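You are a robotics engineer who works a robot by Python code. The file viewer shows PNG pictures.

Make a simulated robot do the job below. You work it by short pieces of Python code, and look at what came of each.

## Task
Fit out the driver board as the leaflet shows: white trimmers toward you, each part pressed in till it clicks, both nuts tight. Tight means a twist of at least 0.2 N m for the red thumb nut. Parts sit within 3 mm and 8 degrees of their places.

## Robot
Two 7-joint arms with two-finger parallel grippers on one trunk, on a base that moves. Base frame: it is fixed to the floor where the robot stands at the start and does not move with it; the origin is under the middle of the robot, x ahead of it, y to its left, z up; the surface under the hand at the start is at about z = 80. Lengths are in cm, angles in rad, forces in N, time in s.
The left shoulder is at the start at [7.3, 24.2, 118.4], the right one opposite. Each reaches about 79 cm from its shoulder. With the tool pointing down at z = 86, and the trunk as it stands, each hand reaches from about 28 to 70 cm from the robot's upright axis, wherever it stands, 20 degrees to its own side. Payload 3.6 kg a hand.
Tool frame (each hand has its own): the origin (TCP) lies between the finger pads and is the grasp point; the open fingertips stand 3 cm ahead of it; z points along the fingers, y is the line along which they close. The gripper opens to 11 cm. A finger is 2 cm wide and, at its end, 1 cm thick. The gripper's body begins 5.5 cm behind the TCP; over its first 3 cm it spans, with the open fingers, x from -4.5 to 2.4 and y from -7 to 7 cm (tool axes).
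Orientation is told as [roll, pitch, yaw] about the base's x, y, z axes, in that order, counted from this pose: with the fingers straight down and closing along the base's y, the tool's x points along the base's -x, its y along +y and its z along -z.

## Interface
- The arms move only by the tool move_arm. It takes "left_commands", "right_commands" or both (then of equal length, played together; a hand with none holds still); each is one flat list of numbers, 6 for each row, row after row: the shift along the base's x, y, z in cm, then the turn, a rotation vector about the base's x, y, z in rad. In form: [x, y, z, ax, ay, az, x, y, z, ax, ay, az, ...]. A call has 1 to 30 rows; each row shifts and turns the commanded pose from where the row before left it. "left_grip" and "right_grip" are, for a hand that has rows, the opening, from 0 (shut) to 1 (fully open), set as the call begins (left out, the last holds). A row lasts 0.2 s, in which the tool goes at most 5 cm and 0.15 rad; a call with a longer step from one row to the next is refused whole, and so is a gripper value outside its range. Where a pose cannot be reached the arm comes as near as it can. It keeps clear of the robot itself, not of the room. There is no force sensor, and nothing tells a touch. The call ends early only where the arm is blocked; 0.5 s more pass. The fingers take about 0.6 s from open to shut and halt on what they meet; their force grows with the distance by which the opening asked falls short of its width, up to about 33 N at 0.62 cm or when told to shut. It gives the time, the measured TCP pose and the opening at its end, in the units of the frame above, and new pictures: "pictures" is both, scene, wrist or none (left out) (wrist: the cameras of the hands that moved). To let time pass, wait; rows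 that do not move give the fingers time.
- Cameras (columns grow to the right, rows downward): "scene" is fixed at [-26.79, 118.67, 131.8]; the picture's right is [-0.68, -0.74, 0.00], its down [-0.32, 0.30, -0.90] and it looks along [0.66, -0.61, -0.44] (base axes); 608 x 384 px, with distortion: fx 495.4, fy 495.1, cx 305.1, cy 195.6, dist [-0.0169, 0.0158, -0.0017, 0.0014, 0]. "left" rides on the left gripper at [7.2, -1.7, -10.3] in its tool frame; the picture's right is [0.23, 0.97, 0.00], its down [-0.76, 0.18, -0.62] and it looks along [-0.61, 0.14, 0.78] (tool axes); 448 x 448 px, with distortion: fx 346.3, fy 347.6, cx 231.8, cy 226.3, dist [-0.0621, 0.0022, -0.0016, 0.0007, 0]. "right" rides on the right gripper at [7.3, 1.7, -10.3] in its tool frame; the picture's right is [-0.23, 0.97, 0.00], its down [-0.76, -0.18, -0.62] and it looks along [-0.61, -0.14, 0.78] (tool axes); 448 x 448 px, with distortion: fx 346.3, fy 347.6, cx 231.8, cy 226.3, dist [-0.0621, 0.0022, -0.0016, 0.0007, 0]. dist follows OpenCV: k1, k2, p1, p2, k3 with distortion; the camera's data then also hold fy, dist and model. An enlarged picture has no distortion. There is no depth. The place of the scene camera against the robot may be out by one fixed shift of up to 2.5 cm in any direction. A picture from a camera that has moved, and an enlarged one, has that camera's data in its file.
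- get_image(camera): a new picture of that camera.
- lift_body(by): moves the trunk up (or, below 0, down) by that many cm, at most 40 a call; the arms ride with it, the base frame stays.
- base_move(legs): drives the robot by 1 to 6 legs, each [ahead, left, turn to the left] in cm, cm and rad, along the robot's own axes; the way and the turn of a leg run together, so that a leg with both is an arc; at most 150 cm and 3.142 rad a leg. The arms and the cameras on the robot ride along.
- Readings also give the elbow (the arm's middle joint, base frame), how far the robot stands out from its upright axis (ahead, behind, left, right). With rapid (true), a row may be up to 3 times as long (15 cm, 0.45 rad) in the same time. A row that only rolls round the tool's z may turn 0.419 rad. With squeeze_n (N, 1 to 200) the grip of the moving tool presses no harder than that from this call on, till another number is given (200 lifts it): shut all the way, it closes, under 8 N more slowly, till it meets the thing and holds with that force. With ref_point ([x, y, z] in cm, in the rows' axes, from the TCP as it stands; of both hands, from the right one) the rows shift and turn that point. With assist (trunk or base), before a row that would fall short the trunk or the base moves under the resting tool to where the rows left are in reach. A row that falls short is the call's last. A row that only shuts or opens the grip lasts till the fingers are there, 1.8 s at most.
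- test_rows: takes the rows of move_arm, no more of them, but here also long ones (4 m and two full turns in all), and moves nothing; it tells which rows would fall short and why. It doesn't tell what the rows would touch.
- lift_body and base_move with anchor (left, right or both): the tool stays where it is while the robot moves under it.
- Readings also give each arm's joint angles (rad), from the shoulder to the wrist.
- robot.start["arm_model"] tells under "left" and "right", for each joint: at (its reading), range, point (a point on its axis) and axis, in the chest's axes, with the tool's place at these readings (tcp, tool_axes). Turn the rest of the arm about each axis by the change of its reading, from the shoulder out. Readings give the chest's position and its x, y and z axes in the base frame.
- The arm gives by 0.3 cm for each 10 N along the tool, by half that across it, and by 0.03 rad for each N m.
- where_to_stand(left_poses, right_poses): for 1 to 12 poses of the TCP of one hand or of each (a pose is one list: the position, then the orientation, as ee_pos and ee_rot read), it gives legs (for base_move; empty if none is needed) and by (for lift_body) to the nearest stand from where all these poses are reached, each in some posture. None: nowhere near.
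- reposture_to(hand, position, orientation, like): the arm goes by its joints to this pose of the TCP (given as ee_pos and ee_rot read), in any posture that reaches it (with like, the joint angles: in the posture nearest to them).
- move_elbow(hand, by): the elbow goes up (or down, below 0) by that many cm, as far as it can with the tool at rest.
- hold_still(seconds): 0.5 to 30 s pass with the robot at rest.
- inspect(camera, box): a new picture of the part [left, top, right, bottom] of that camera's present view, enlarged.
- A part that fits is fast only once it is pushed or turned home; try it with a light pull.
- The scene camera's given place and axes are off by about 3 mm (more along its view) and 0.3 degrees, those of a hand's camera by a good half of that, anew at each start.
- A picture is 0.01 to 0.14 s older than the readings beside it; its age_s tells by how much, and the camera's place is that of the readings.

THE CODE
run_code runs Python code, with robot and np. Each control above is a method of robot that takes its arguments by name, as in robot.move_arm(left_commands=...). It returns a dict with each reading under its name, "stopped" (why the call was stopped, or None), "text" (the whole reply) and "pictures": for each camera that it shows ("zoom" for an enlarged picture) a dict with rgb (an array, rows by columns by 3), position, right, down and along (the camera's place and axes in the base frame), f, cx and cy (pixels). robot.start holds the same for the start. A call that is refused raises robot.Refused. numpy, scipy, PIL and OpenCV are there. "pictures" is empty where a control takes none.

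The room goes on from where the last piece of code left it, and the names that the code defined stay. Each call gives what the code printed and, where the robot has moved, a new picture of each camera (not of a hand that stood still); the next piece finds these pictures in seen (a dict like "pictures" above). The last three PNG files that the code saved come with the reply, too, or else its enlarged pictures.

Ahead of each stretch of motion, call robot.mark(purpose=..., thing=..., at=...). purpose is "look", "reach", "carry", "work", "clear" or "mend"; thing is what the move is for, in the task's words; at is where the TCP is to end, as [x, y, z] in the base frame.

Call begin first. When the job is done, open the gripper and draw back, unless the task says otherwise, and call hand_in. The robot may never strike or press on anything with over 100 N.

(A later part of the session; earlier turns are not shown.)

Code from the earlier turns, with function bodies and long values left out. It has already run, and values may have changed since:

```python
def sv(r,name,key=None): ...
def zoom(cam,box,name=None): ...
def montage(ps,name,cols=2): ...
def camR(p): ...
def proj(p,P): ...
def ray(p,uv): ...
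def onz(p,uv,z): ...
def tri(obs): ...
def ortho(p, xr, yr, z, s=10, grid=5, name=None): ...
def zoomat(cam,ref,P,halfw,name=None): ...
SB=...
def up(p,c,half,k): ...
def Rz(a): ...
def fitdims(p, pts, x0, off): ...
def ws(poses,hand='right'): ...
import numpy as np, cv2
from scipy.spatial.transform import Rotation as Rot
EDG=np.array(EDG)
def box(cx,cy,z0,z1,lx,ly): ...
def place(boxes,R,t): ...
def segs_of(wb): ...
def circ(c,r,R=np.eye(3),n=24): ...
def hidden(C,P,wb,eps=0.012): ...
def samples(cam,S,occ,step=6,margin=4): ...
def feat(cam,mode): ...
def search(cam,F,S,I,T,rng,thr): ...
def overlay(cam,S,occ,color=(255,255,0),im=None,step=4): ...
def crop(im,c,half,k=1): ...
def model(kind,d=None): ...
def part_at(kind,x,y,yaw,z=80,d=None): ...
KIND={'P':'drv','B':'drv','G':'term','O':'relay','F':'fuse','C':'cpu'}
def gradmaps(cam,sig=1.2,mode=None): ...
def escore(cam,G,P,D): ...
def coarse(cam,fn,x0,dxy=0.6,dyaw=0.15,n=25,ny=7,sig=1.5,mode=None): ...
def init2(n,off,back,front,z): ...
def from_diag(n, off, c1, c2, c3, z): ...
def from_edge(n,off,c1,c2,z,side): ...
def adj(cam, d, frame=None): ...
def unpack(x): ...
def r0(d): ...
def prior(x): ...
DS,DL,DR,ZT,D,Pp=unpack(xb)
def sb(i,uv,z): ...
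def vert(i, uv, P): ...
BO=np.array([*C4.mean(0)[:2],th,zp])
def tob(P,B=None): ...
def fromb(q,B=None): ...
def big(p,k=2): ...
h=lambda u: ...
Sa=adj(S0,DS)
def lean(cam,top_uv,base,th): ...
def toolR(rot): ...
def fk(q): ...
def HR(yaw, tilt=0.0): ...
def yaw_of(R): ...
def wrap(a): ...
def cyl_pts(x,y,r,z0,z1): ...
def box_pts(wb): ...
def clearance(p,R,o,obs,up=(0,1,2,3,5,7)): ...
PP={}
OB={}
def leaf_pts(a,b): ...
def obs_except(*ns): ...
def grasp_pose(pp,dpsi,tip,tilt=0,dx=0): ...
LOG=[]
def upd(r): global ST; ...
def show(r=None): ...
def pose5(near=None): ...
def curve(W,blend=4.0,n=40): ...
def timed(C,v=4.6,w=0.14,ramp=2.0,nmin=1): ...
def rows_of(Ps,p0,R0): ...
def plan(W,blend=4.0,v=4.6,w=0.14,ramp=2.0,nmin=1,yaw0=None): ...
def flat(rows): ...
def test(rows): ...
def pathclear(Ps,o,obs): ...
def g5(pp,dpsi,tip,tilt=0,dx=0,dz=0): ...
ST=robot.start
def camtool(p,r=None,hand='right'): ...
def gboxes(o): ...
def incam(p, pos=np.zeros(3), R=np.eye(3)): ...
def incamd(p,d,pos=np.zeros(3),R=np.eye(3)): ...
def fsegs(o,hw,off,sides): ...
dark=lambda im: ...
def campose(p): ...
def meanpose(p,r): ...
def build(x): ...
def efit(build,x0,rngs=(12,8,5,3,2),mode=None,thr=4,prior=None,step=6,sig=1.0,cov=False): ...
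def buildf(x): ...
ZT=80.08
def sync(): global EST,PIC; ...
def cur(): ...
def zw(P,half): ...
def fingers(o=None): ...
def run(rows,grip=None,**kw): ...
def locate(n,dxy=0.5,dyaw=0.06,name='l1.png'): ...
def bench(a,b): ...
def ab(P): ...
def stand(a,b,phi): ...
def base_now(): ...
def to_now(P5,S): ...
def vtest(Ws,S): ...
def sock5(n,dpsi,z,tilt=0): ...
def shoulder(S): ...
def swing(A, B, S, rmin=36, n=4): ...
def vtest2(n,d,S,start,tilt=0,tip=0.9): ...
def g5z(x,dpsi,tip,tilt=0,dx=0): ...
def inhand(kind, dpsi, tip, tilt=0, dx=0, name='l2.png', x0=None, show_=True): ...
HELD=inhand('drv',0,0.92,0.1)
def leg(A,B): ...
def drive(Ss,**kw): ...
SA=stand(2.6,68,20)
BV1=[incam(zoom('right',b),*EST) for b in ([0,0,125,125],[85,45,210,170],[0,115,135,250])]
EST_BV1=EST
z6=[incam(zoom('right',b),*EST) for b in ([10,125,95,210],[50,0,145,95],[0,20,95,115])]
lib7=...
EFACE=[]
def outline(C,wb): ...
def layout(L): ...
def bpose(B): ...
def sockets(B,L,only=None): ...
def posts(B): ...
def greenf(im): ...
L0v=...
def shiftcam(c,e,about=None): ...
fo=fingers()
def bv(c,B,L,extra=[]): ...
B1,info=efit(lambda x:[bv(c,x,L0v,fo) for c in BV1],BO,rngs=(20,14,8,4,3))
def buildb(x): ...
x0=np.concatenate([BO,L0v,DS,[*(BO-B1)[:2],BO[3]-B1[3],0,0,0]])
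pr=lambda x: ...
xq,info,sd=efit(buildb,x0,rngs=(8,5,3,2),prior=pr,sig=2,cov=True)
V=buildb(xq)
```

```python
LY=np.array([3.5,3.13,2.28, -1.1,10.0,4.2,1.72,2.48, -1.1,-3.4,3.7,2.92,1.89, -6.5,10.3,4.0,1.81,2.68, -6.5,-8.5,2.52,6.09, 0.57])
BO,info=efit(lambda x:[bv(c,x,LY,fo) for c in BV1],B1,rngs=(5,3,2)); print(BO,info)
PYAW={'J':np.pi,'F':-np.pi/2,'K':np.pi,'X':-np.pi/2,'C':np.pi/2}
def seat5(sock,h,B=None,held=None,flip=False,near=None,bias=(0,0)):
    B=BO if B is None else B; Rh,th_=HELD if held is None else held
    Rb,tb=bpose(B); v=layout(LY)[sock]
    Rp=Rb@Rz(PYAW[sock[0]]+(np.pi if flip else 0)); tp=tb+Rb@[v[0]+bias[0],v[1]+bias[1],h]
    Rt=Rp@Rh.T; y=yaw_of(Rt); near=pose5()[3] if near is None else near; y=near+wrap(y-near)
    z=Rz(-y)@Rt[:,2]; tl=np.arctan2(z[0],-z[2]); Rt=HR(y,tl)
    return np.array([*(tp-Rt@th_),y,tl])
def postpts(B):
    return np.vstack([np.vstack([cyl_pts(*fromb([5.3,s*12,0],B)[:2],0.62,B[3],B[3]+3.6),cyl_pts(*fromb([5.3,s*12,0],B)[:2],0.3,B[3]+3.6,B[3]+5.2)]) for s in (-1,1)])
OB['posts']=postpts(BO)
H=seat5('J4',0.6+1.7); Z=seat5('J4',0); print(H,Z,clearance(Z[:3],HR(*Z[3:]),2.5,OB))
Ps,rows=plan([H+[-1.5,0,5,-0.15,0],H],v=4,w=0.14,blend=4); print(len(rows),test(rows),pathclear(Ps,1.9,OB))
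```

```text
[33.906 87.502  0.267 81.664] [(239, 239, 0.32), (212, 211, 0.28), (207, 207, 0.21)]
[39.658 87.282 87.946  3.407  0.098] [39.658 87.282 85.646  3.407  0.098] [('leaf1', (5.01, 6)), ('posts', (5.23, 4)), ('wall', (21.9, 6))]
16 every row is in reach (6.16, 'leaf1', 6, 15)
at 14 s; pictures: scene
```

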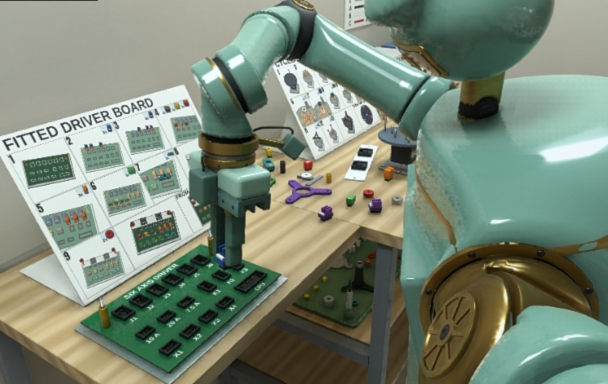

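```python
r=run(rows)
PLACED={}
def placed_boxes(B):
    Rb,tb=bpose(B); out=[]
    for s,k in PLACED.items():
        v=layout(LY)[s]; out+=place(model(k),Rb@Rz(PYAW[s[0]]),tb+Rb@[v[0],v[1],0])
    return out
def held_boxes(kind,grow=0.0):
    return [(R,c,h+grow) for R,c,h in place(model(kind),EST[1]@HELD[0],EST[0]+EST[1]@HELD[1])]
def look_board(kind,sock,name='l1.png',extra=None,B0=None,rngs=(14,9,5,3,2)):
    B0=BO if B0 is None else B0
    v=layout(LY)[sock]; P=fromb([v[0],v[1],0.3],B0)
    cams=[zw(P,75),incam(zoom('right',[0,0,230,230]),*EST),incam(zoom('right',[218,0,448,230]),*EST)]
    occ=[(R,c,h+0.08) for R,c,h in fingers()]+(held_boxes(kind,0.1) if kind else [])+(extra or [])
    def bld(x):
        wb=sockets(x,LY); pb=[(R,c,h+.08) for R,c,h in placed_boxes(x)]; free=sockets(x,LY,[n for n in layout(LY) if n not in PLACED] or ['CPU'])
        return [(c,outline(c['position'],free),wb+posts(x)+pb+occ,greenf) for c in cams]
    x,info,sd=efit(bld,[*B0[:4],0,0],rngs=rngs,prior=lambda x:np.concatenate([(x[:4]-B0[:4])/[.3,.3,.01,.15],x[4:]/0.003]),sig=2,cov=True)
    print('board',x,'d',x[:4]-BO[:4],'sd',sd[:4],info)
    montage([overlay(*v[:3]) for v in bld(x)],name,3)
    return x,cams
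HELD=inhand('drv',0,0.92,0.1,x0=HELD)
Bn,BV2=look_board('drv','J4'); EST_BV2=EST
def rel(sock,B,flip=False):
    # the held part against its seat, in the board's axes
    Rb,tb=bpose(B); v=layout(LY)[sock]
    t=Rb.T@(EST[0]+EST[1]@HELD[1]-tb)-[v[0],v[1],0]; R=Rb.T@EST[1]@HELD[0]@Rz(-PYAW[sock[0]]-(np.pi if flip else 0))
    return t,Rot.from_matrix(R).as_rotvec()
print(rel('J4',Bn))
zs=zoomat('scene',Sa,fromb([5.3,-1.75,1.5]),45,'l3.png')
```

```text
t 17.6 pose [39.623 87.119 87.877 -2.874  0.093] miss [-0.035 -0.163 -0.069] [ 0.001 -0.004  0.002] open 1.89 stop None 
   q [1.583, 0.482, -1.255, 1.482, 2.217, -2.217, -1.04] elbow [38.4, 58.9, 102.2]
in hand [-0.01   0.003  0.019 -0.002  0.003  0.   ] [(388, 376, 0.46)]
board [33.773 87.404  0.268 81.693  0.001 -0.002] d [-0.133 -0.097  0.001  0.029] sd [0.008 0.006 0.001 0.014] [(126, 96, 0.39), (153, 137, 0.31), (202, 192, 0.17)]
(array([ 0.086, -0.095,  2.174]), array([-0.008, -0.005,  0.001]))
at 18 s; pictures: scene, right, l2.png, l1.png, l3.png
```

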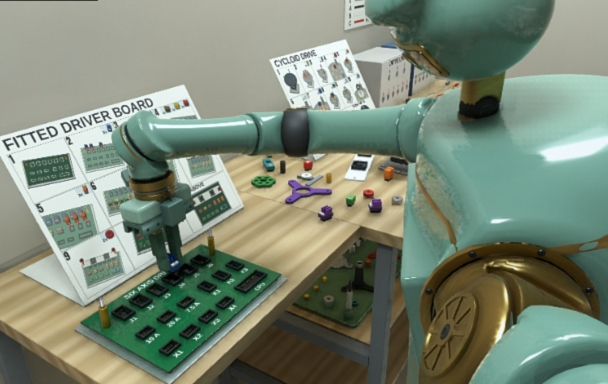

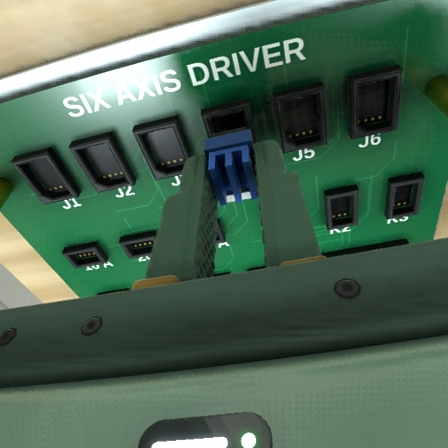

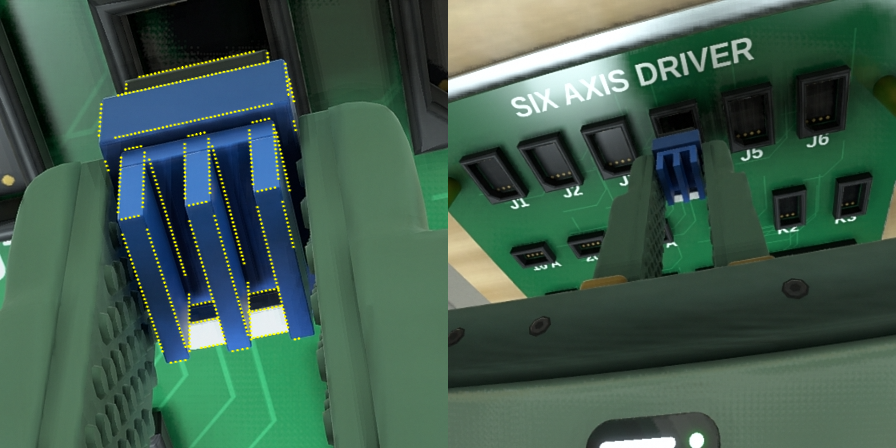

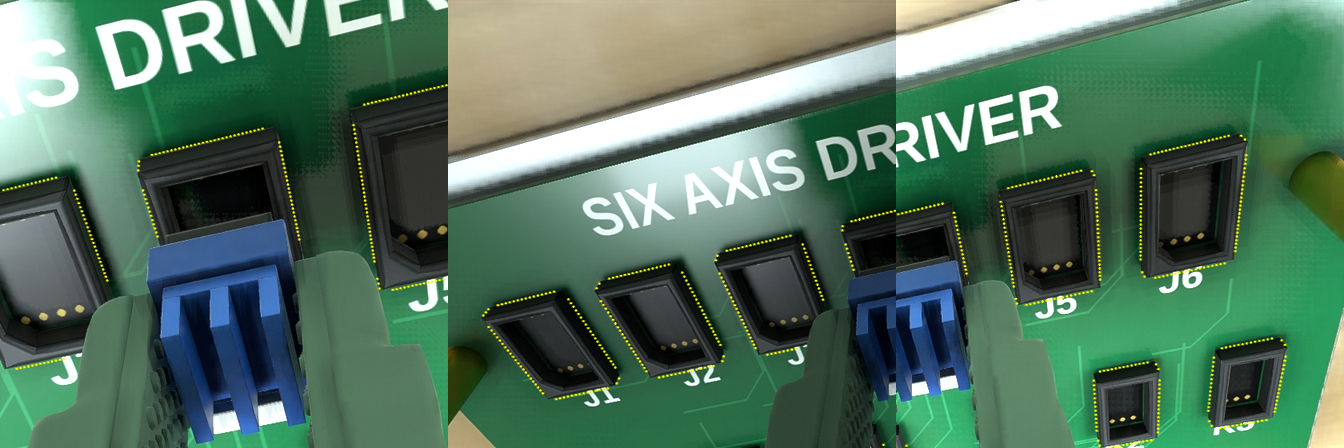

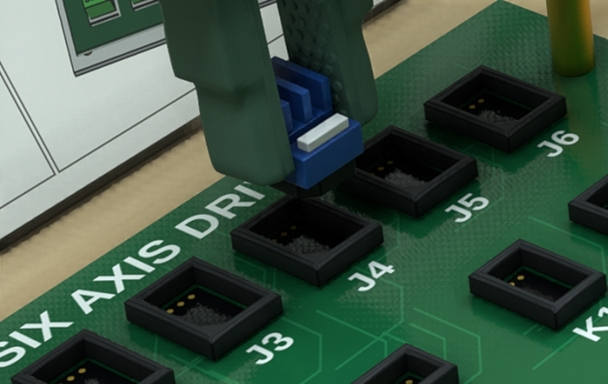

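```python
T=seat5('J4',0.78,Bn); print(T-pose5(T[3]))
Ps,rows=plan([T],v=0.8,ramp=1); print(len(rows)); r=run(rows)
HELD=inhand('drv',0,0.92,0.1,x0=HELD,show_=False)
Bn,_=look_board('drv','J4',B0=Bn); print(rel('J4',Bn))
zs=zoomat('scene',Sa,fromb([5.3,-1.75,1.0]),30,'l3.png')
```

```text
[-0.085  0.076 -1.395 -0.001  0.005]
3
t 18.7 pose [39.627 87.292 86.451 -2.876  0.102] miss [ 0.089  0.097 -0.031] [-0.004  0.002 -0.   ] open 1.89 stop None 
   q [1.553, 0.473, -1.251, 1.468, 2.185, -2.201, -1.059] elbow [38.14, 59.36, 101.37]
in hand [ 0.002  0.004 -0.003 -0.002  0.     0.   ] [(389, 373, 0.39)]
board [33.866 87.492  0.268 81.657 -0.001 -0.001] d [-0.04  -0.009  0.001 -0.008] sd [0.008 0.007 0.001 0.014] [(93, 66, 0.36), (149, 133, 0.26), (184, 164, 0.17)]
(array([-0.015, -0.01 ,  0.796]), array([-0.012,  0.002, -0.   ]))
at 19 s; pictures: scene, right, l1.png, l3.png
```

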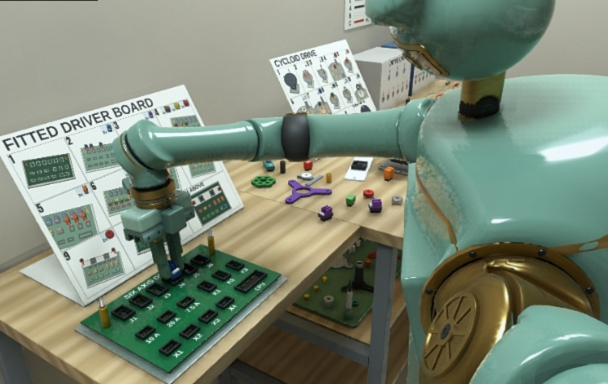

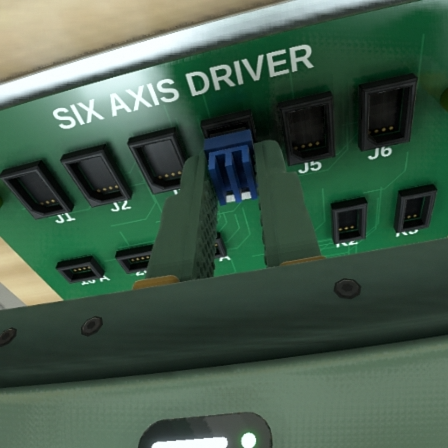

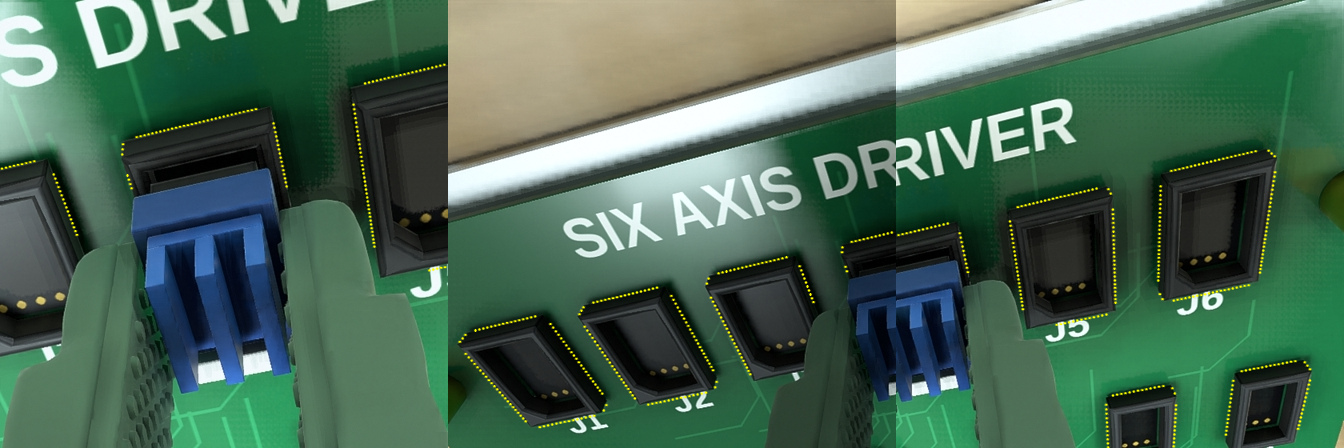

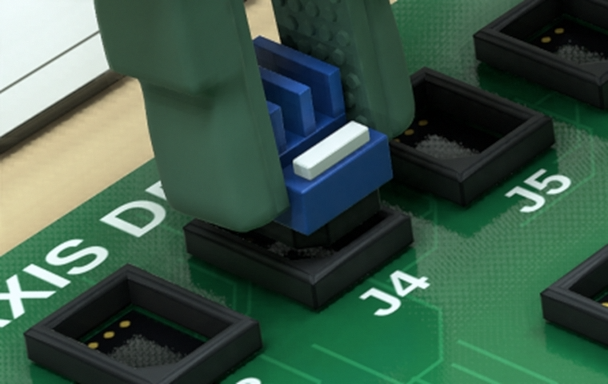

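```python
robot.mark(purpose='work',thing='blue driver',at=list(seat5('J4',0,Bn)[:3]))
def zrows(dz,n,dx=0,dy=0):
    return np.array([[dx/n,dy/n,dz/n,0,0,0]]*n)
def check(kind,sock,flip=False,show_=False):
    global HELD,Bn
    HELD=inhand(kind,0,0,0,x0=HELD,show_=show_); Bn,_=look_board(kind,sock,B0=Bn); t,w=rel(sock,Bn,flip); print('rel',t,w); return t,w
r=run(zrows(-1.15,5)); check('drv','J4')
zs=zoomat('scene',Sa,fromb([5.3,-1.75,1.0]),30,'l3.png')
```

```text
t 20.1 pose [39.546 87.312 85.715 -2.875  0.098] miss [-0.081  0.02   0.415] [-0.002 -0.005  0.001] open 1.89 stop None 
   q [1.538, 0.466, -1.251, 1.459, 2.161, -2.192, -1.07] elbow [37.94, 59.43, 101.2]
in hand [ 0.006  0.004 -0.002 -0.001  0.002  0.   ] [(389, 347, 0.27)]
board [33.743 87.483  0.269 81.652 -0.    -0.001] d [-0.163 -0.019  0.002 -0.012] sd [0.008 0.007 0.001 0.014] [(75, 55, 0.36), (146, 134, 0.23), (173, 154, 0.18)]
rel [ 0.053 -0.016  0.063] [-0.016 -0.004 -0.001]
at 20 s; pictures: scene, right, l1.png, l3.png
```

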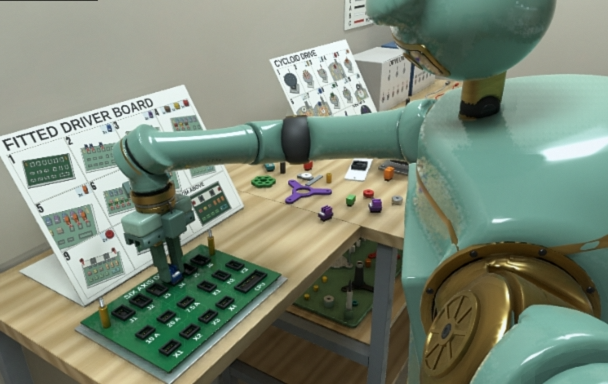

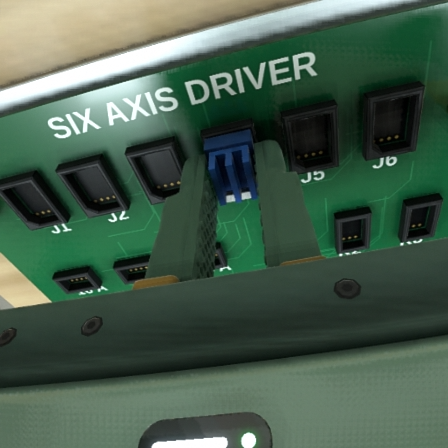

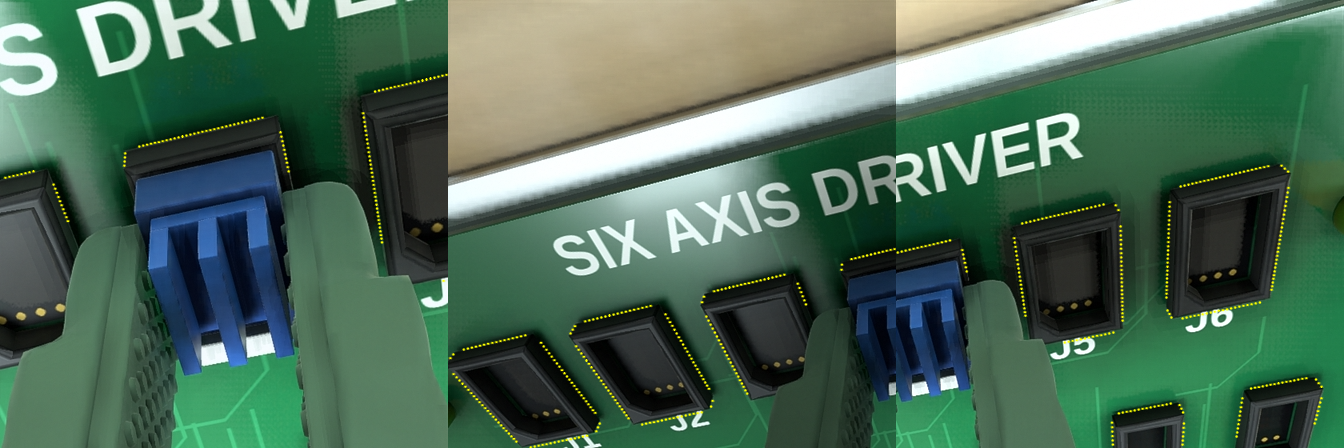

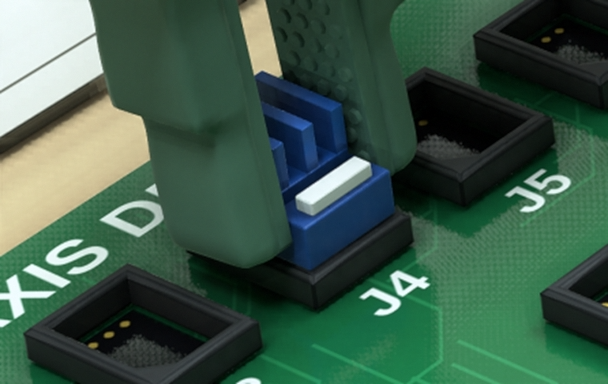

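```python
r=run(zrows(-0.35,2)); check('drv','J4')
zs2=zoomat('scene',Sa,fromb([5.3,-1.75,1.0]),30,'l3.png')
```

```text
t 20.7 pose [39.602 87.358 85.743 -2.877  0.098] miss [0.056 0.046 0.378] [ 0.005  0.001 -0.002] open 1.89 stop None 
   q [1.534, 0.469, -1.246, 1.463, 2.154, -2.187, -1.075] elbow [38.01, 59.39, 101.01]
in hand [ 0.005  0.    -0.005  0.     0.001  0.   ] [(390, 370, 0.29)]
board [33.795 87.562  0.268 81.714  0.    -0.   ] d [-0.111  0.06   0.001  0.05 ] sd [0.008 0.007 0.001 0.014] [(76, 56, 0.23), (147, 133, 0.22), (171, 148, 0.2)]
rel [ 0.057 -0.021  0.037] [-0.012 -0.006 -0.002]
at 21 s; pictures: scene, l1.png, l3.png
```

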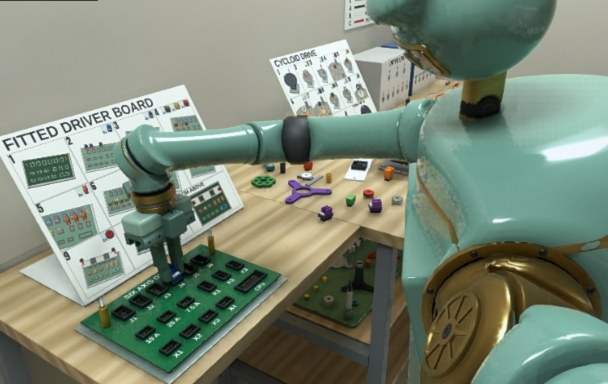

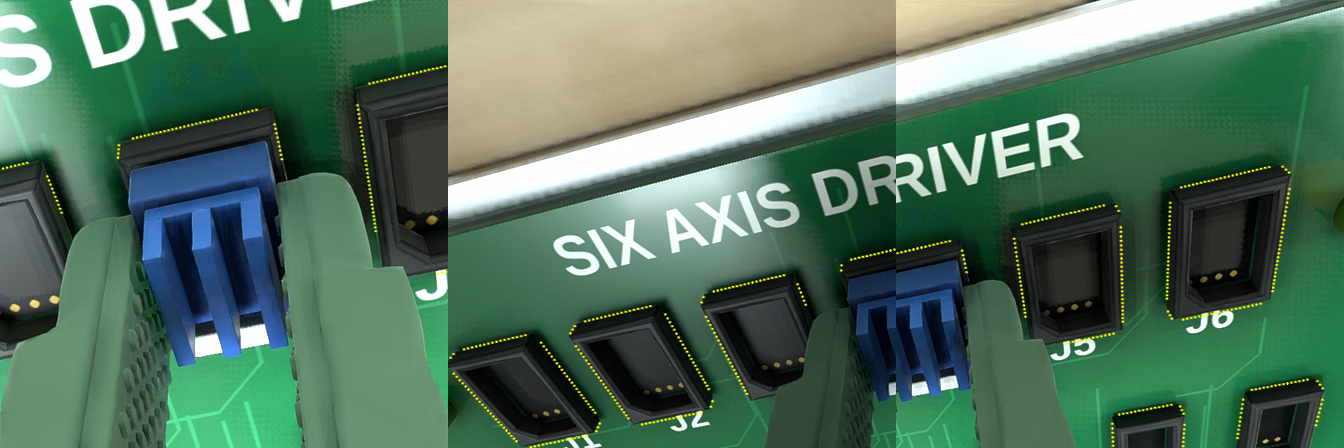

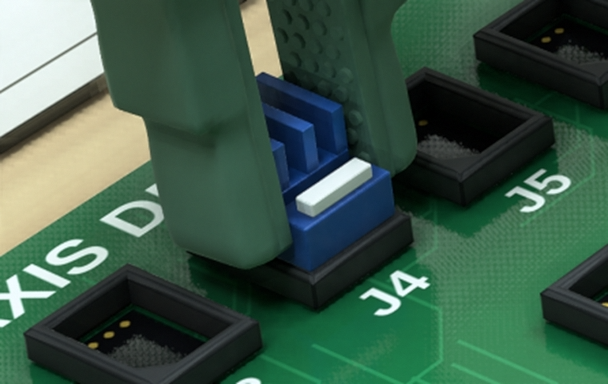

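```python
r=run(zrows(0.95,3)); check('drv','J4')
zs3=zoomat('scene',Sa,fromb([5.3,-1.75,1.0]),30,'l3.png')
```

```text
t 21.6 pose [39.611 87.321 85.724 -2.876  0.099] miss [ 0.009 -0.037 -0.969] [-0.004  0.001  0.   ] open 1.89 stop None 
   q [1.541, 0.471, -1.253, 1.468, 2.162, -2.19, -1.066] elbow [38.08, 59.27, 101.08]
in hand [-0.001 -0.001  0.001 -0.     0.    -0.   ] [(390, 364, 0.28)]
board [33.801 87.507  0.268 81.687 -0.    -0.001] d [-0.105  0.006  0.001  0.022] sd [0.008 0.007 0.001 0.014] [(75, 57, 0.33), (145, 129, 0.18), (172, 155, 0.21)]
rel [ 0.056 -0.022  0.043] [-0.016 -0.004 -0.002]
at 22 s; pictures: scene, l1.png, l3.png
```

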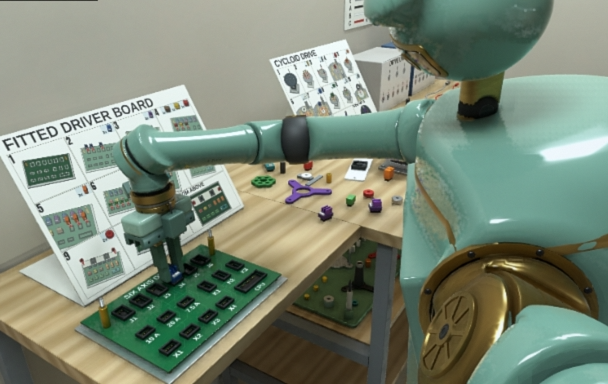

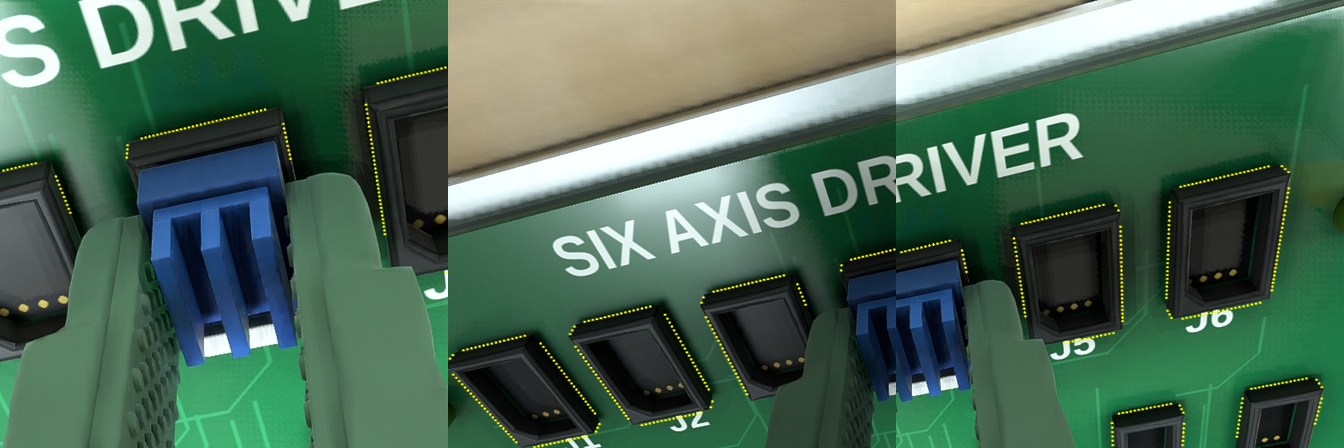

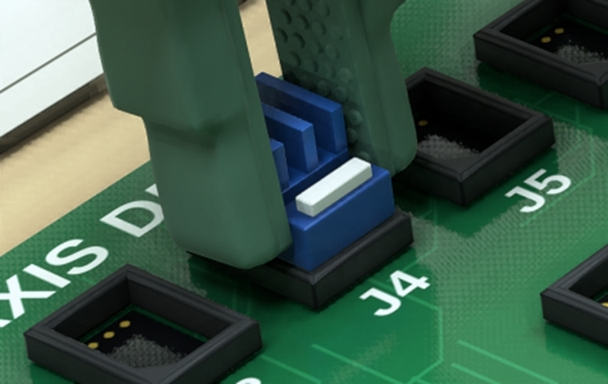

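```python
def release(o,thing):
    p=pose5(); robot.mark(purpose='clear',thing=thing,at=[p[0],p[1],p[2]+5]); return run(np.zeros(6),grip=o)
def route(H,zt=92,rmin=36,lift=4.5,drop=4.5,v=4.6,w=0.14,via=None,turn=None):
    # up, round the shoulder, down to H; H[3] is taken as given against the present heading YAW
    a=pose5(YAW); A=a.copy(); A[2]=max(zt,a[2]+lift); B=H.copy(); B[2]=max(zt,H[2]+drop)
    mid=swing(A,B,base_now(),rmin,n=3) if via is None else via
    W=[A]+mid+[B,H]
    return plan(W,blend=[3.5]+[8]*len(mid)+[4],v=v,w=w,yaw0=YAW)
r=release(2.6,'blue driver'); PLACED['J4']='drv'; YAW=3.41
def board_obs():
    OB['placed']=box_pts(placed_boxes(BO))
BO=np.array([33.82,87.5,0.268,81.68]); OB['posts']=postpts(BO); board_obs()
G=g5(PP['B2'],np.pi,0.95,0.12); G[2]+=ZT-80; H=G+[0,0,4,0,0]; print(G,clearance(G[:3],HR(*G[3:]),3.8,obs_except('B2')))
Ps,rows=route(H); print(len(rows),test(rows),pathclear(Ps[2:],3.8,OB)); print(Ps)
```

```text
t 22.3 pose [39.429 87.571 85.922 -2.876  0.103] miss [-0.181  0.25   0.197] [ 0.005  0.005 -0.   ] open 2.61 stop None 
   q [1.543, 0.466, -1.25, 1.463, 2.168, -2.189, -1.066] elbow [38.02, 59.67, 101.37]
[34.182 20.666 84.008  0.186  0.12 ] [('disc', (0.71, 4)), ('B1', (1.69, 3)), ('pins', (3.07, 4))]
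27 every row is in reach (2.45, 'B2', 0, 24)
[[39.429 87.571 87.478  3.407  0.103]
 [39.411 87.028 90.717  3.38   0.104]
 [39.319 84.301 92.021  3.245  0.104]
 [39.227 81.566 92.047  3.11   0.105]
 [39.137 78.831 92.068  2.974  0.106]
 [39.146 76.085 92.09   2.839  0.106]
 [39.312 73.322 92.111  2.703  0.107]
 [39.64  70.543 92.132  2.568  0.108]
 [40.139 67.746 92.154  2.433  0.108]
 [40.814 64.93  92.175  2.297  0.109]
 [41.646 62.097 92.196  2.162  0.11 ]
 [42.361 59.229 92.218  2.027  0.111]
 [42.792 56.291 92.239  1.891  0.111]
 [42.92  53.279 92.261  1.756  0.112]
 [42.724 50.187 92.282  1.62   0.113]
 [42.181 47.009 92.303  1.485  0.113]
 [41.416 43.777 92.325  1.35   0.114]
 [40.641 40.601 92.346  1.214  0.115]
 [39.842 37.601 92.367  1.079  0.115]
 [39.021 34.759 92.389  0.944  0.116]
 [38.182 32.06  92.41   0.808  0.117]
 [37.325 29.487 92.432  0.673  0.117]
 [36.454 27.02  92.453  0.538  0.118]
 [35.579 24.575 92.474  0.402  0.119]
 [34.705 22.129 91.984  0.267  0.12 ]
 [34.195 20.701 89.564  0.188  0.12 ]
 [34.182 20.666 88.008  0.186  0.12 ]]
at 22 s; pictures: scene, right
```

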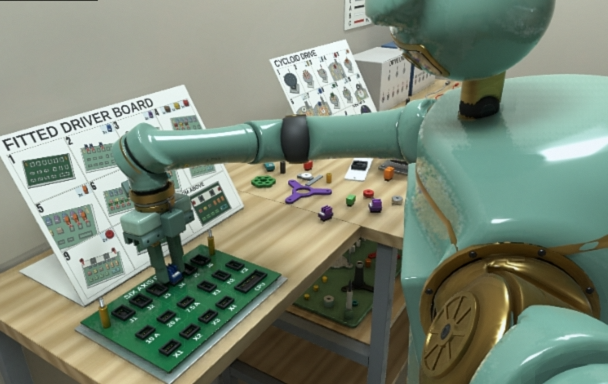

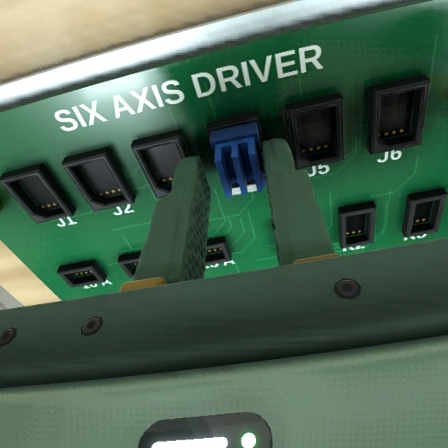

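```python
Bprev=Bn.copy()
Bn,_=look_board(None,'J4',B0=Bn); print('virtual held',rel('J4',Bn))
def seated(sock,kind,cam,B,occ=[],flip=False):
    Rb,tb=bpose(B); v=layout(LY)[sock]
    others=[b for s in PLACED if s!=sock for b in place(model(PLACED[s]),Rb@Rz(PYAW[s[0]]),tb+Rb@[*layout(LY)[s][:2],0])]
    def fn(x):
        wb=place(model(kind),Rb@Rot.from_rotvec(x[3:]).as_matrix()@Rz(PYAW[sock[0]]),tb+Rb@(np.array([v[0],v[1],0])+x[:3]))
        return segs_of(wb[:1]+wb[2:]),wb+occ+others+sockets(B,LY)
    x,info=efit(lambda x:[(cam,)+fn(x)],np.zeros(6),rngs=(8,5,3,2),prior=lambda x:x/[.03,.03,.3,.02,.02,.02],sig=2.5)
    return x,info,overlay(cam,*fn(x))
x,info,im=seated('J4','drv',zw(fromb([5.3,-1.75,1.3],Bn),56),Bn,fingers()); print(x,info)
for l in LOG[-7:]: print(l['t'],l['right_ee_pos'],l['right_joint angles'],l['chest position'],l['robot x, y, heading'])
montage([im,im],'l2.png')
```

```text
board [33.798 87.527  0.268 81.599 -0.001 -0.   ] d [-0.022  0.027 -0.    -0.081] sd [0.008 0.008 0.001 0.014] [(46, 23, 0.4), (141, 120, 0.3), (162, 146, 0.2)]
virtual held (array([-0.07 ,  0.274,  0.33 ]), array([-0.009, -0.001, -0.001]))
[ 0.033 -0.02   0.025 -0.015  0.002 -0.003] [(412, 393, 0.29)]
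14.0 [18.61, 88.6, 100.12] [2.272, 0.319, -1.656, 2.009, 2.409, -1.639, 1.225] [-7.25, 71.15, 108.74] [-14.84, 66.28, 0.619]
17.6 [39.53, 87.16, 87.87] [1.583, 0.482, -1.255, 1.482, 2.217, -2.217, -1.04] [-7.3, 71.19, 108.73] [-14.84, 66.25, 0.619]
18.7 [39.57, 87.32, 86.45] [1.553, 0.473, -1.251, 1.468, 2.185, -2.201, -1.059] [-7.29, 71.18, 108.73] [-14.84, 66.25, 0.619]
20.1 [39.51, 87.35, 85.73] [1.538, 0.466, -1.251, 1.459, 2.161, -2.192, -1.07] [-7.38, 71.08, 108.79] [-14.83, 66.24, 0.619]
20.7 [39.51, 87.33, 85.71] [1.534, 0.469, -1.246, 1.463, 2.154, -2.187, -1.075] [-7.41, 71.09, 108.8] [-14.83, 66.25, 0.619]
21.6 [39.51, 87.34, 85.71] [1.541, 0.471, -1.253, 1.468, 2.162, -2.19, -1.066] [-7.26, 71.22, 108.69] [-14.84, 66.25, 0.619]
22.3 [39.43, 87.57, 85.91] [1.543, 0.466, -1.25, 1.463, 2.168, -2.189, -1.066] [-7.34, 71.08, 108.69] [-14.84, 66.25, 0.621]
at 22 s; pictures: l1.png, l2.png
```

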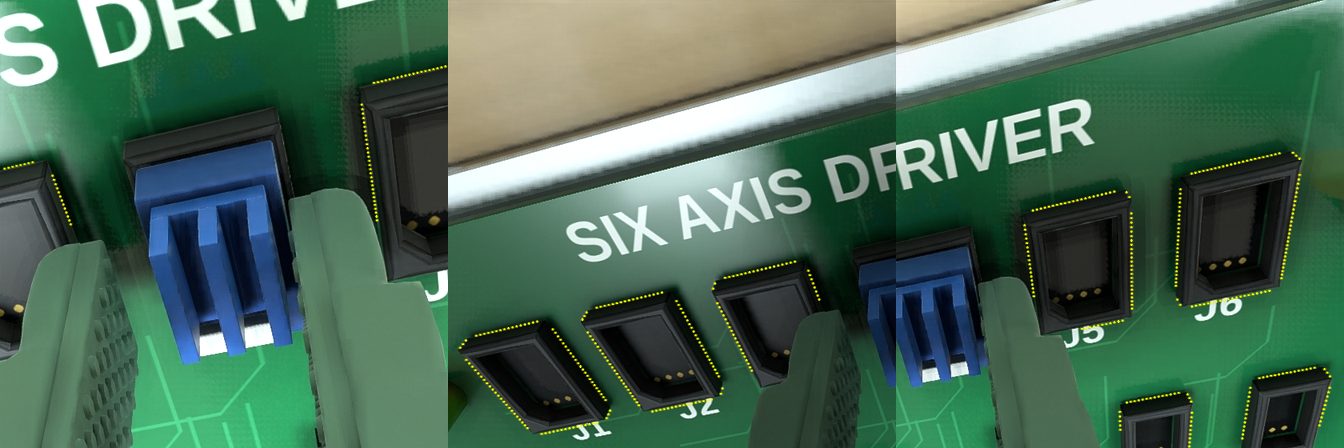

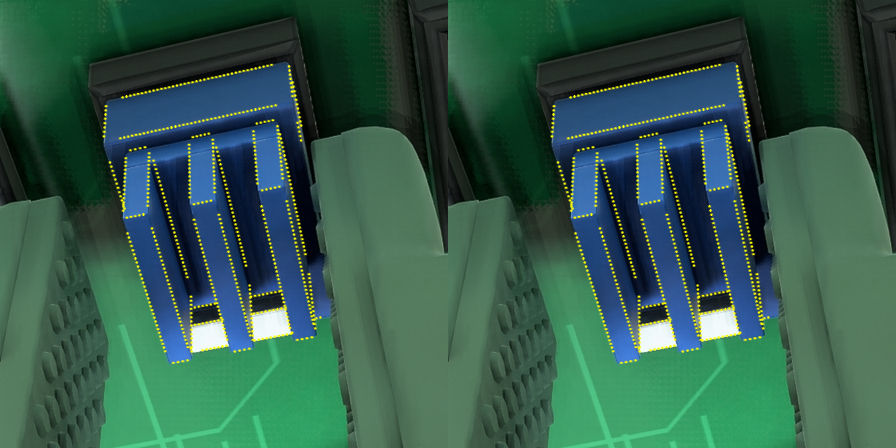

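```python
for l in LOG[-6:]:
    p,R,_=fk(l['right_joint angles']); C=np.array(l['chest axes']).T; print(l['t'],p,C@p,l['chest axes'][0])
# first rise straight, centred on the driver again
a=pose5(YAW); back=Rz(BO[2])@[0,-0.2,0]
A0=a+[back[0],back[1],1.2,0,0]; A=a+[back[0],back[1],0,0,0]; A[2]=92; B=H.copy(); B[2]=92.5
mid=swing(A,B,base_now(),36,n=3)
Ps,rows=plan([A]+mid+[B,H],blend=[3]+[8]*3+[4],yaw0=YAW); print(len(rows),test(rows),pathclear(Ps[1:],3.8,OB))
robot.mark(purpose='reach',thing='blue driver',at=list(G[:3]))
r=run(rows[:2]); 
```

```text
17.6 [ 51.227 -14.185  -8.401] [ 46.914  15.981 -20.969] [0.7887, 0.5614, -0.2506]
18.7 [ 51.573 -14.043  -9.726] [ 46.837  16.092 -22.339] [0.7888, 0.5613, -0.2506]
20.1 [ 51.849 -13.973 -10.449] [ 46.876  16.211 -23.081] [0.7889, 0.5614, -0.2499]
20.7 [ 51.884 -14.005 -10.463] [ 46.922  16.222 -23.08 ] [0.7888, 0.5617, -0.2495]
21.6 [ 51.74  -14.029 -10.336] [ 46.808  16.113 -23.032] [0.7884, 0.5614, -0.2517]
22.3 [ 51.721 -13.767 -10.169] [ 46.691  16.355 -22.807] [0.7885, 0.5616, -0.2506]
27 every row is in reach (2.45, 'B2', 0, 25)
t 23.3 pose [39.54  86.771 90.561 -2.893  0.102] miss [ 0.081 -0.268 -0.194] [ 0.002 -0.001  0.002] open 2.6 stop None 
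   q [1.658, 0.501, -1.279, 1.497, 2.314, -2.243, -0.986] elbow [38.68, 58.93, 104.35]
at 23 s; pictures: scene, right
```

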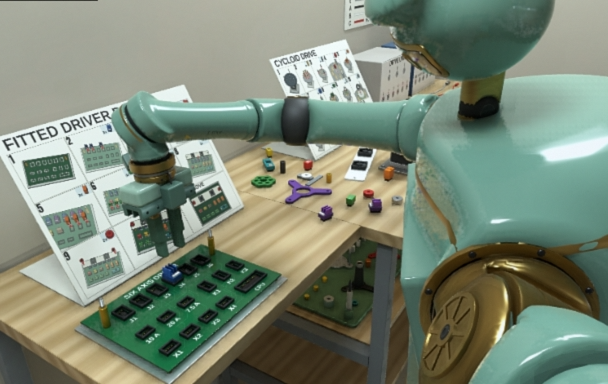

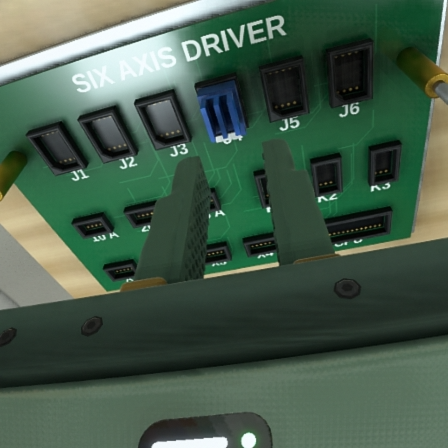

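```python
YAW=pose5(3.4)[3]
a=pose5(YAW); A=a+(B-a)*0.04; A[2]=92
mid=swing(A,B,base_now(),36,n=3)
Ps,rows=plan([A]+mid+[B,H],blend=[3]+[8]*3+[4],yaw0=YAW); t=test(rows); print(len(rows),t,pathclear(Ps[1:],3.8,OB))
assert t.startswith('every')
r=run(rows,grip=3.8); YAW=H[3]
xB=locate('B2')
```

```text
26 every row is in reach (2.29, 'posts', 0, 3)
t 29.0 pose [34.177 20.68  88.307  0.183  0.121] miss [-0.005  0.014  0.298] [ 0.002 -0.001 -0.003] open 3.77 stop None 
   q [1.733, 2.45, -1.6, 1.885, 2.107, -1.606, 0.34] elbow [3.03, 21.84, 110.14]
B2 found [34.634 20.581 -2.975 80.08 ] shift [ 0.098 -0.151 -0.019] free z 80.082 [(552, 532, 0.37)]
at 29 s; pictures: scene, right, l1.png
```

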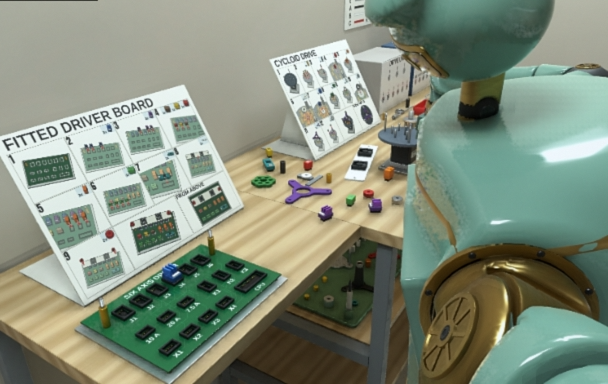

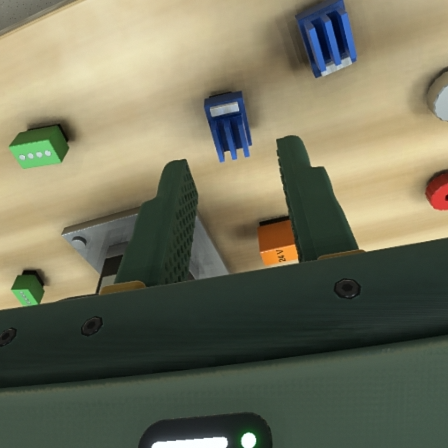

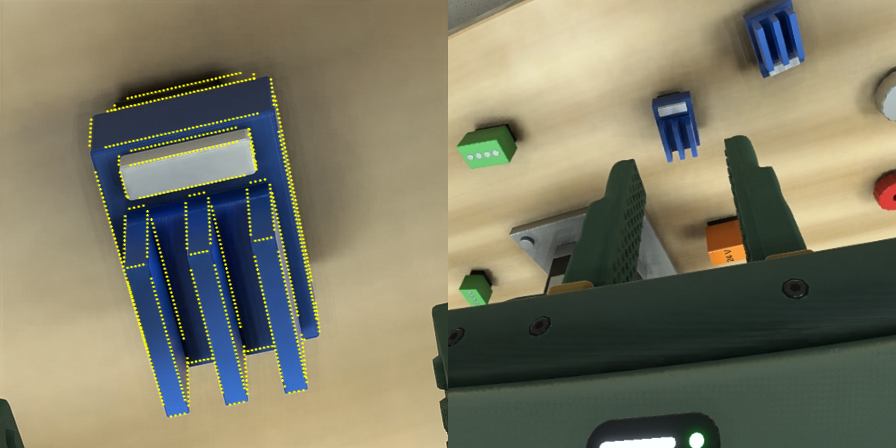

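```python
p=robot.get_image(camera='right'); print(p['text']); p=p['pictures']['right']; print(campose(p)[0],EST[0],ST['right_ee_pos'],campose(seen['right'])[0])
xB2=locate('B2')
```

```text
taken
[34.245 20.71  88.324] [34.177 20.68  88.307] [34.11, 20.65, 88.29] [34.245 20.71  88.324]
B2 found [34.634 20.581 -2.975 80.08 ] shift [ 0.098 -0.151 -0.019] free z 80.082 [(552, 528, 0.37)]
at 29 s; pictures: l1.png
```

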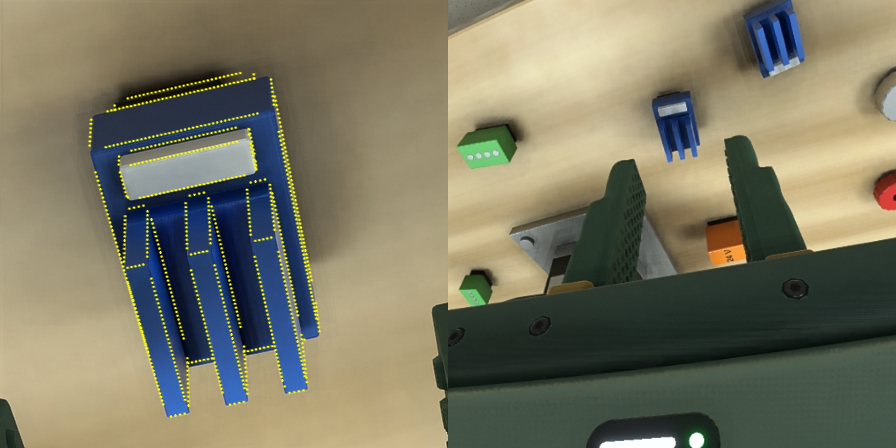

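```python
def pick(n,x,dpsi,tip,tilt=0,dx=0,grip=None,o=None,**kw):
    global HELD,YAW
    G=g5z(x,dpsi,tip,tilt,dx); G[3]=YAW+wrap(G[3]-YAW)
    Ps,rows=plan([G+[0,0,2,0,0],G],v=1.6,blend=1.5,ramp=1.5,yaw0=YAW)
    c=pathclear(Ps,grip or ST['right_opening'],obs_except(n)); t=test(rows); print(len(rows),c,t); assert t.startswith('every') and c[0]>0.1
    run(rows,grip=grip); YAW=G[3]
    run(np.zeros(6),grip=0,**kw); OB.pop(n,None)
    HELD=inhand(KIND[n[0]],dpsi,tip,tilt,dx); print('opening',ST['right_opening'])
def carry(kind,sock,thing,near,flip=False,h=1.5,zt=92,go=True):
    global YAW,Bn
    H=seat5(sock,h,BO,flip=flip,near=near); Z=seat5(sock,0,BO,flip=flip,near=near)
    Ps,rows=route(H,zt=zt); Ps,rows=soft(Ps)
    t=test(rows); c=pathclear(Ps[1:],ST['right_opening'],OB); print(H,len(rows),t,c,clearance(Z[:3],HR(*Z[3:]),ST['right_opening']+0.55,OB))
    if not go: return Ps,rows
    assert t.startswith('every')
    robot.mark(purpose='carry',thing=thing,at=list(Z[:3]))
    runl(rows); YAW=H[3]; Bn=BO.copy(); return check(kind,sock,flip,True)
def soft(Ps):
    # a gentler last step
    if np.linalg.norm((Ps[-1]-Ps[-2])[:3])>0.7: Ps=np.vstack([Ps[:-1],Ps[-1]+(Ps[-2]-Ps[-1])*0.3,Ps[-1]])
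    return Ps,rows_of(Ps,*cur())
def runl(rows,grip=None):
    if len(rows)<=30: return run(rows,grip)
    k=len(rows)//2; run(rows[:k],grip); return run(rows[k:])
def test(rows):
    rows=np.array(rows).reshape(-1,6)
    if len(rows)>30:
        out=[]; k=len(rows)-30; i=0
        idx=set(np.round(np.linspace(3,len(rows)-6,k)).astype(int))
        while i<len(rows):
            if i in idx and i+1<len(rows):
                out.append(np.concatenate([rows[i,:3]+rows[i+1,:3],(Rot.from_rotvec(rows[i+1,3:])*Rot.from_rotvec(rows[i,3:])).as_rotvec()])); i+=2
            else: out.append(rows[i]); i+=1
        rows=np.array(out)
    return robot.test_rows(right_commands=flat(rows))['text']
pick('B2',xB,np.pi,0.92,0.12)
assert 1.7<ST['right_opening']<2.05
carry('drv','J2','blue driver',0.27)
```

```text
5 (0.68, 'disc', 4, 4) every row is in reach
t 30.3 pose [34.353 20.617 83.869  0.171  0.12 ] miss [ 0.074  0.096 -0.11 ] [0.002 0.001 0.004] open 3.77 stop None 
   q [1.822, 2.435, -1.744, 1.866, 1.984, -1.525, 0.325] elbow [3.7, 21.64, 107.91]
t 30.9 pose [34.386 20.641 83.832  0.171  0.119] miss [ 0.033  0.023 -0.037] [-0.     0.001 -0.   ] open 1.88 stop None 
   q [1.822, 2.433, -1.745, 1.866, 1.984, -1.525, 0.326] elbow [3.7, 21.64, 107.91]
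in hand [ 0.007  0.018 -0.093 -0.003  0.001  0.   ] [(409, 373, 0.47)]
opening 1.88
[37.214 93.858 86.986  0.268  0.121] 22 every row is in reach (2.94, 'pins', 4, 0) [('posts', (3.39, 3)), ('placed', (3.49, 1)), ('leaf1', (8.17, 0))]
t 35.6 pose [37.086 93.766 86.98   0.262  0.123] miss [-0.128 -0.091 -0.007] [ 0.001 -0.002 -0.005] open 1.88 stop None 
   q [1.52, 0.283, -1.204, 1.466, 1.92, -2.241, 2.222] elbow [35.99, 65.0, 99.73]
in hand [ 0.003  0.007 -0.013 -0.003 -0.007 -0.002] [(412, 377, 0.45)]
board [33.924 87.509  0.268 81.547  0.002  0.   ] d [ 0.104  0.009  0.    -0.133] sd [0.009 0.005 0.001 0.014] [(96, 83, 0.53), (228, 224, 0.38), (85, 72, 0.4)]
rel [-0.245 -0.028  1.63 ] [ 0.005 -0.009 -0.004]
at 36 s; pictures: scene, right, l2.png, l1.png
```

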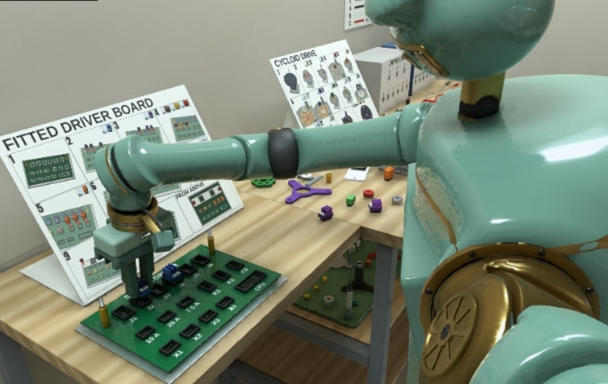

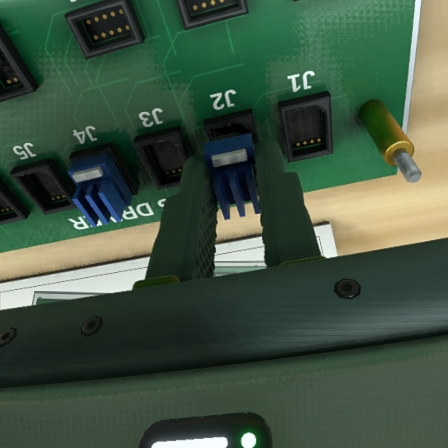

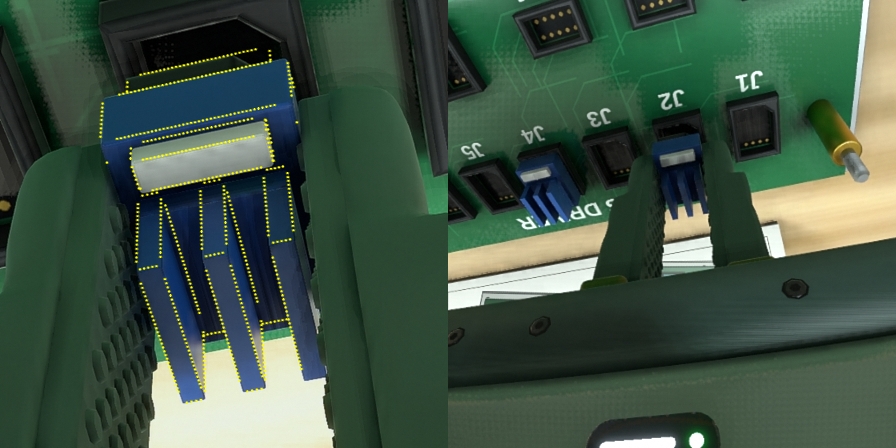

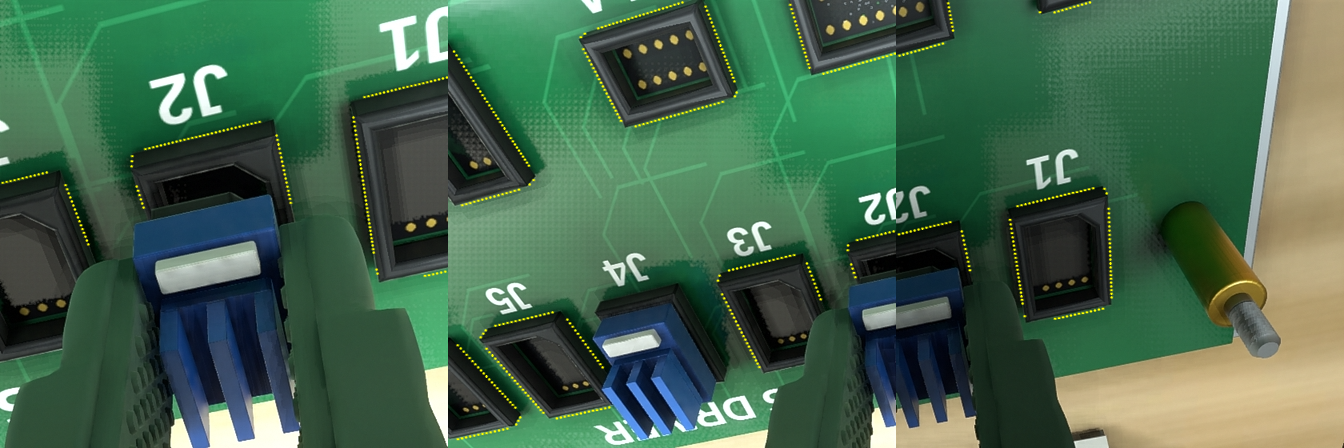

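```python
def press(kind,sock,thing,flip=False,over=0.7,bias=(0,0)):
    a=pose5(YAW); T=seat5(sock,0.85,Bn,flip=flip,near=YAW,bias=bias); print('correction',T-a)
    robot.mark(purpose='work',thing=thing,at=[T[0],T[1],T[2]-0.8])
    d=T-a; z=np.array([0,0,1.,0,0]); lat=d*(1-z)
    Ps=[a+0.7*lat+0.35*d*z,a+lat+0.75*d*z,T]
    n=int(np.ceil((0.85+over)/0.33)); Ps+=[T-z*(0.85+over)*(i+1)/n for i in range(n)]
    run(rows_of(np.array(Ps),*cur())); return check(kind,sock,flip)
def pull(kind,sock,flip=False,over=0.7,up=0.3):
    run(zrows(over+up,3)); return check(kind,sock,flip)
t,w=press('drv','J2','blue driver')
if t[2]<0.12: t,w=pull('drv','J2')
zs=zoomat('scene',Sa,fromb([5.3,5.25,1.0]),36,'l3.png')
```

```text
correction [ 0.261  0.102 -0.777  0.004 -0.009]
t 37.5 pose [37.27  93.858 85.426  0.268  0.117] miss [-0.077 -0.01   0.773] [ 0.    -0.003  0.002] open 1.88 stop None 
   q [1.485, 0.271, -1.197, 1.433, 1.864, -2.206, 2.166] elbow [35.5, 64.94, 98.61]
in hand [ 0.016  0.    -0.006 -0.001  0.01   0.   ] [(413, 376, 0.44)]
board [33.886 87.492  0.27  81.615  0.003 -0.002] d [ 0.066 -0.008  0.002 -0.065] sd [0.008 0.005 0.001 0.014] [(71, 69, 0.5), (202, 194, 0.33), (91, 73, 0.91)]
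rel [-0.032  0.005 -0.008] [ 0.004  0.009 -0.   ]
t 38.3 pose [37.304 93.918 85.408  0.271  0.109] miss [ 0.034  0.06  -1.018] [-0.005  0.007  0.003] open 1.88 stop None 
   q [1.494, 0.274, -1.203, 1.435, 1.883, -2.211, 2.171] elbow [35.49, 64.8, 99.01]
in hand [ 0.012  0.002  0.001 -0.001  0.007  0.   ] [(412, 376, 0.38)]
board [33.895 87.534  0.271 81.585  0.003 -0.002] d [ 0.075  0.034  0.003 -0.095] sd [0.008 0.005 0.001 0.014] [(70, 69, 0.42), (202, 194, 0.35), (89, 71, 0.77)]
rel [-0.04   0.002 -0.   ] [0.002 0.024 0.002]
at 38 s; pictures: scene, right, l1.png, l3.png
```

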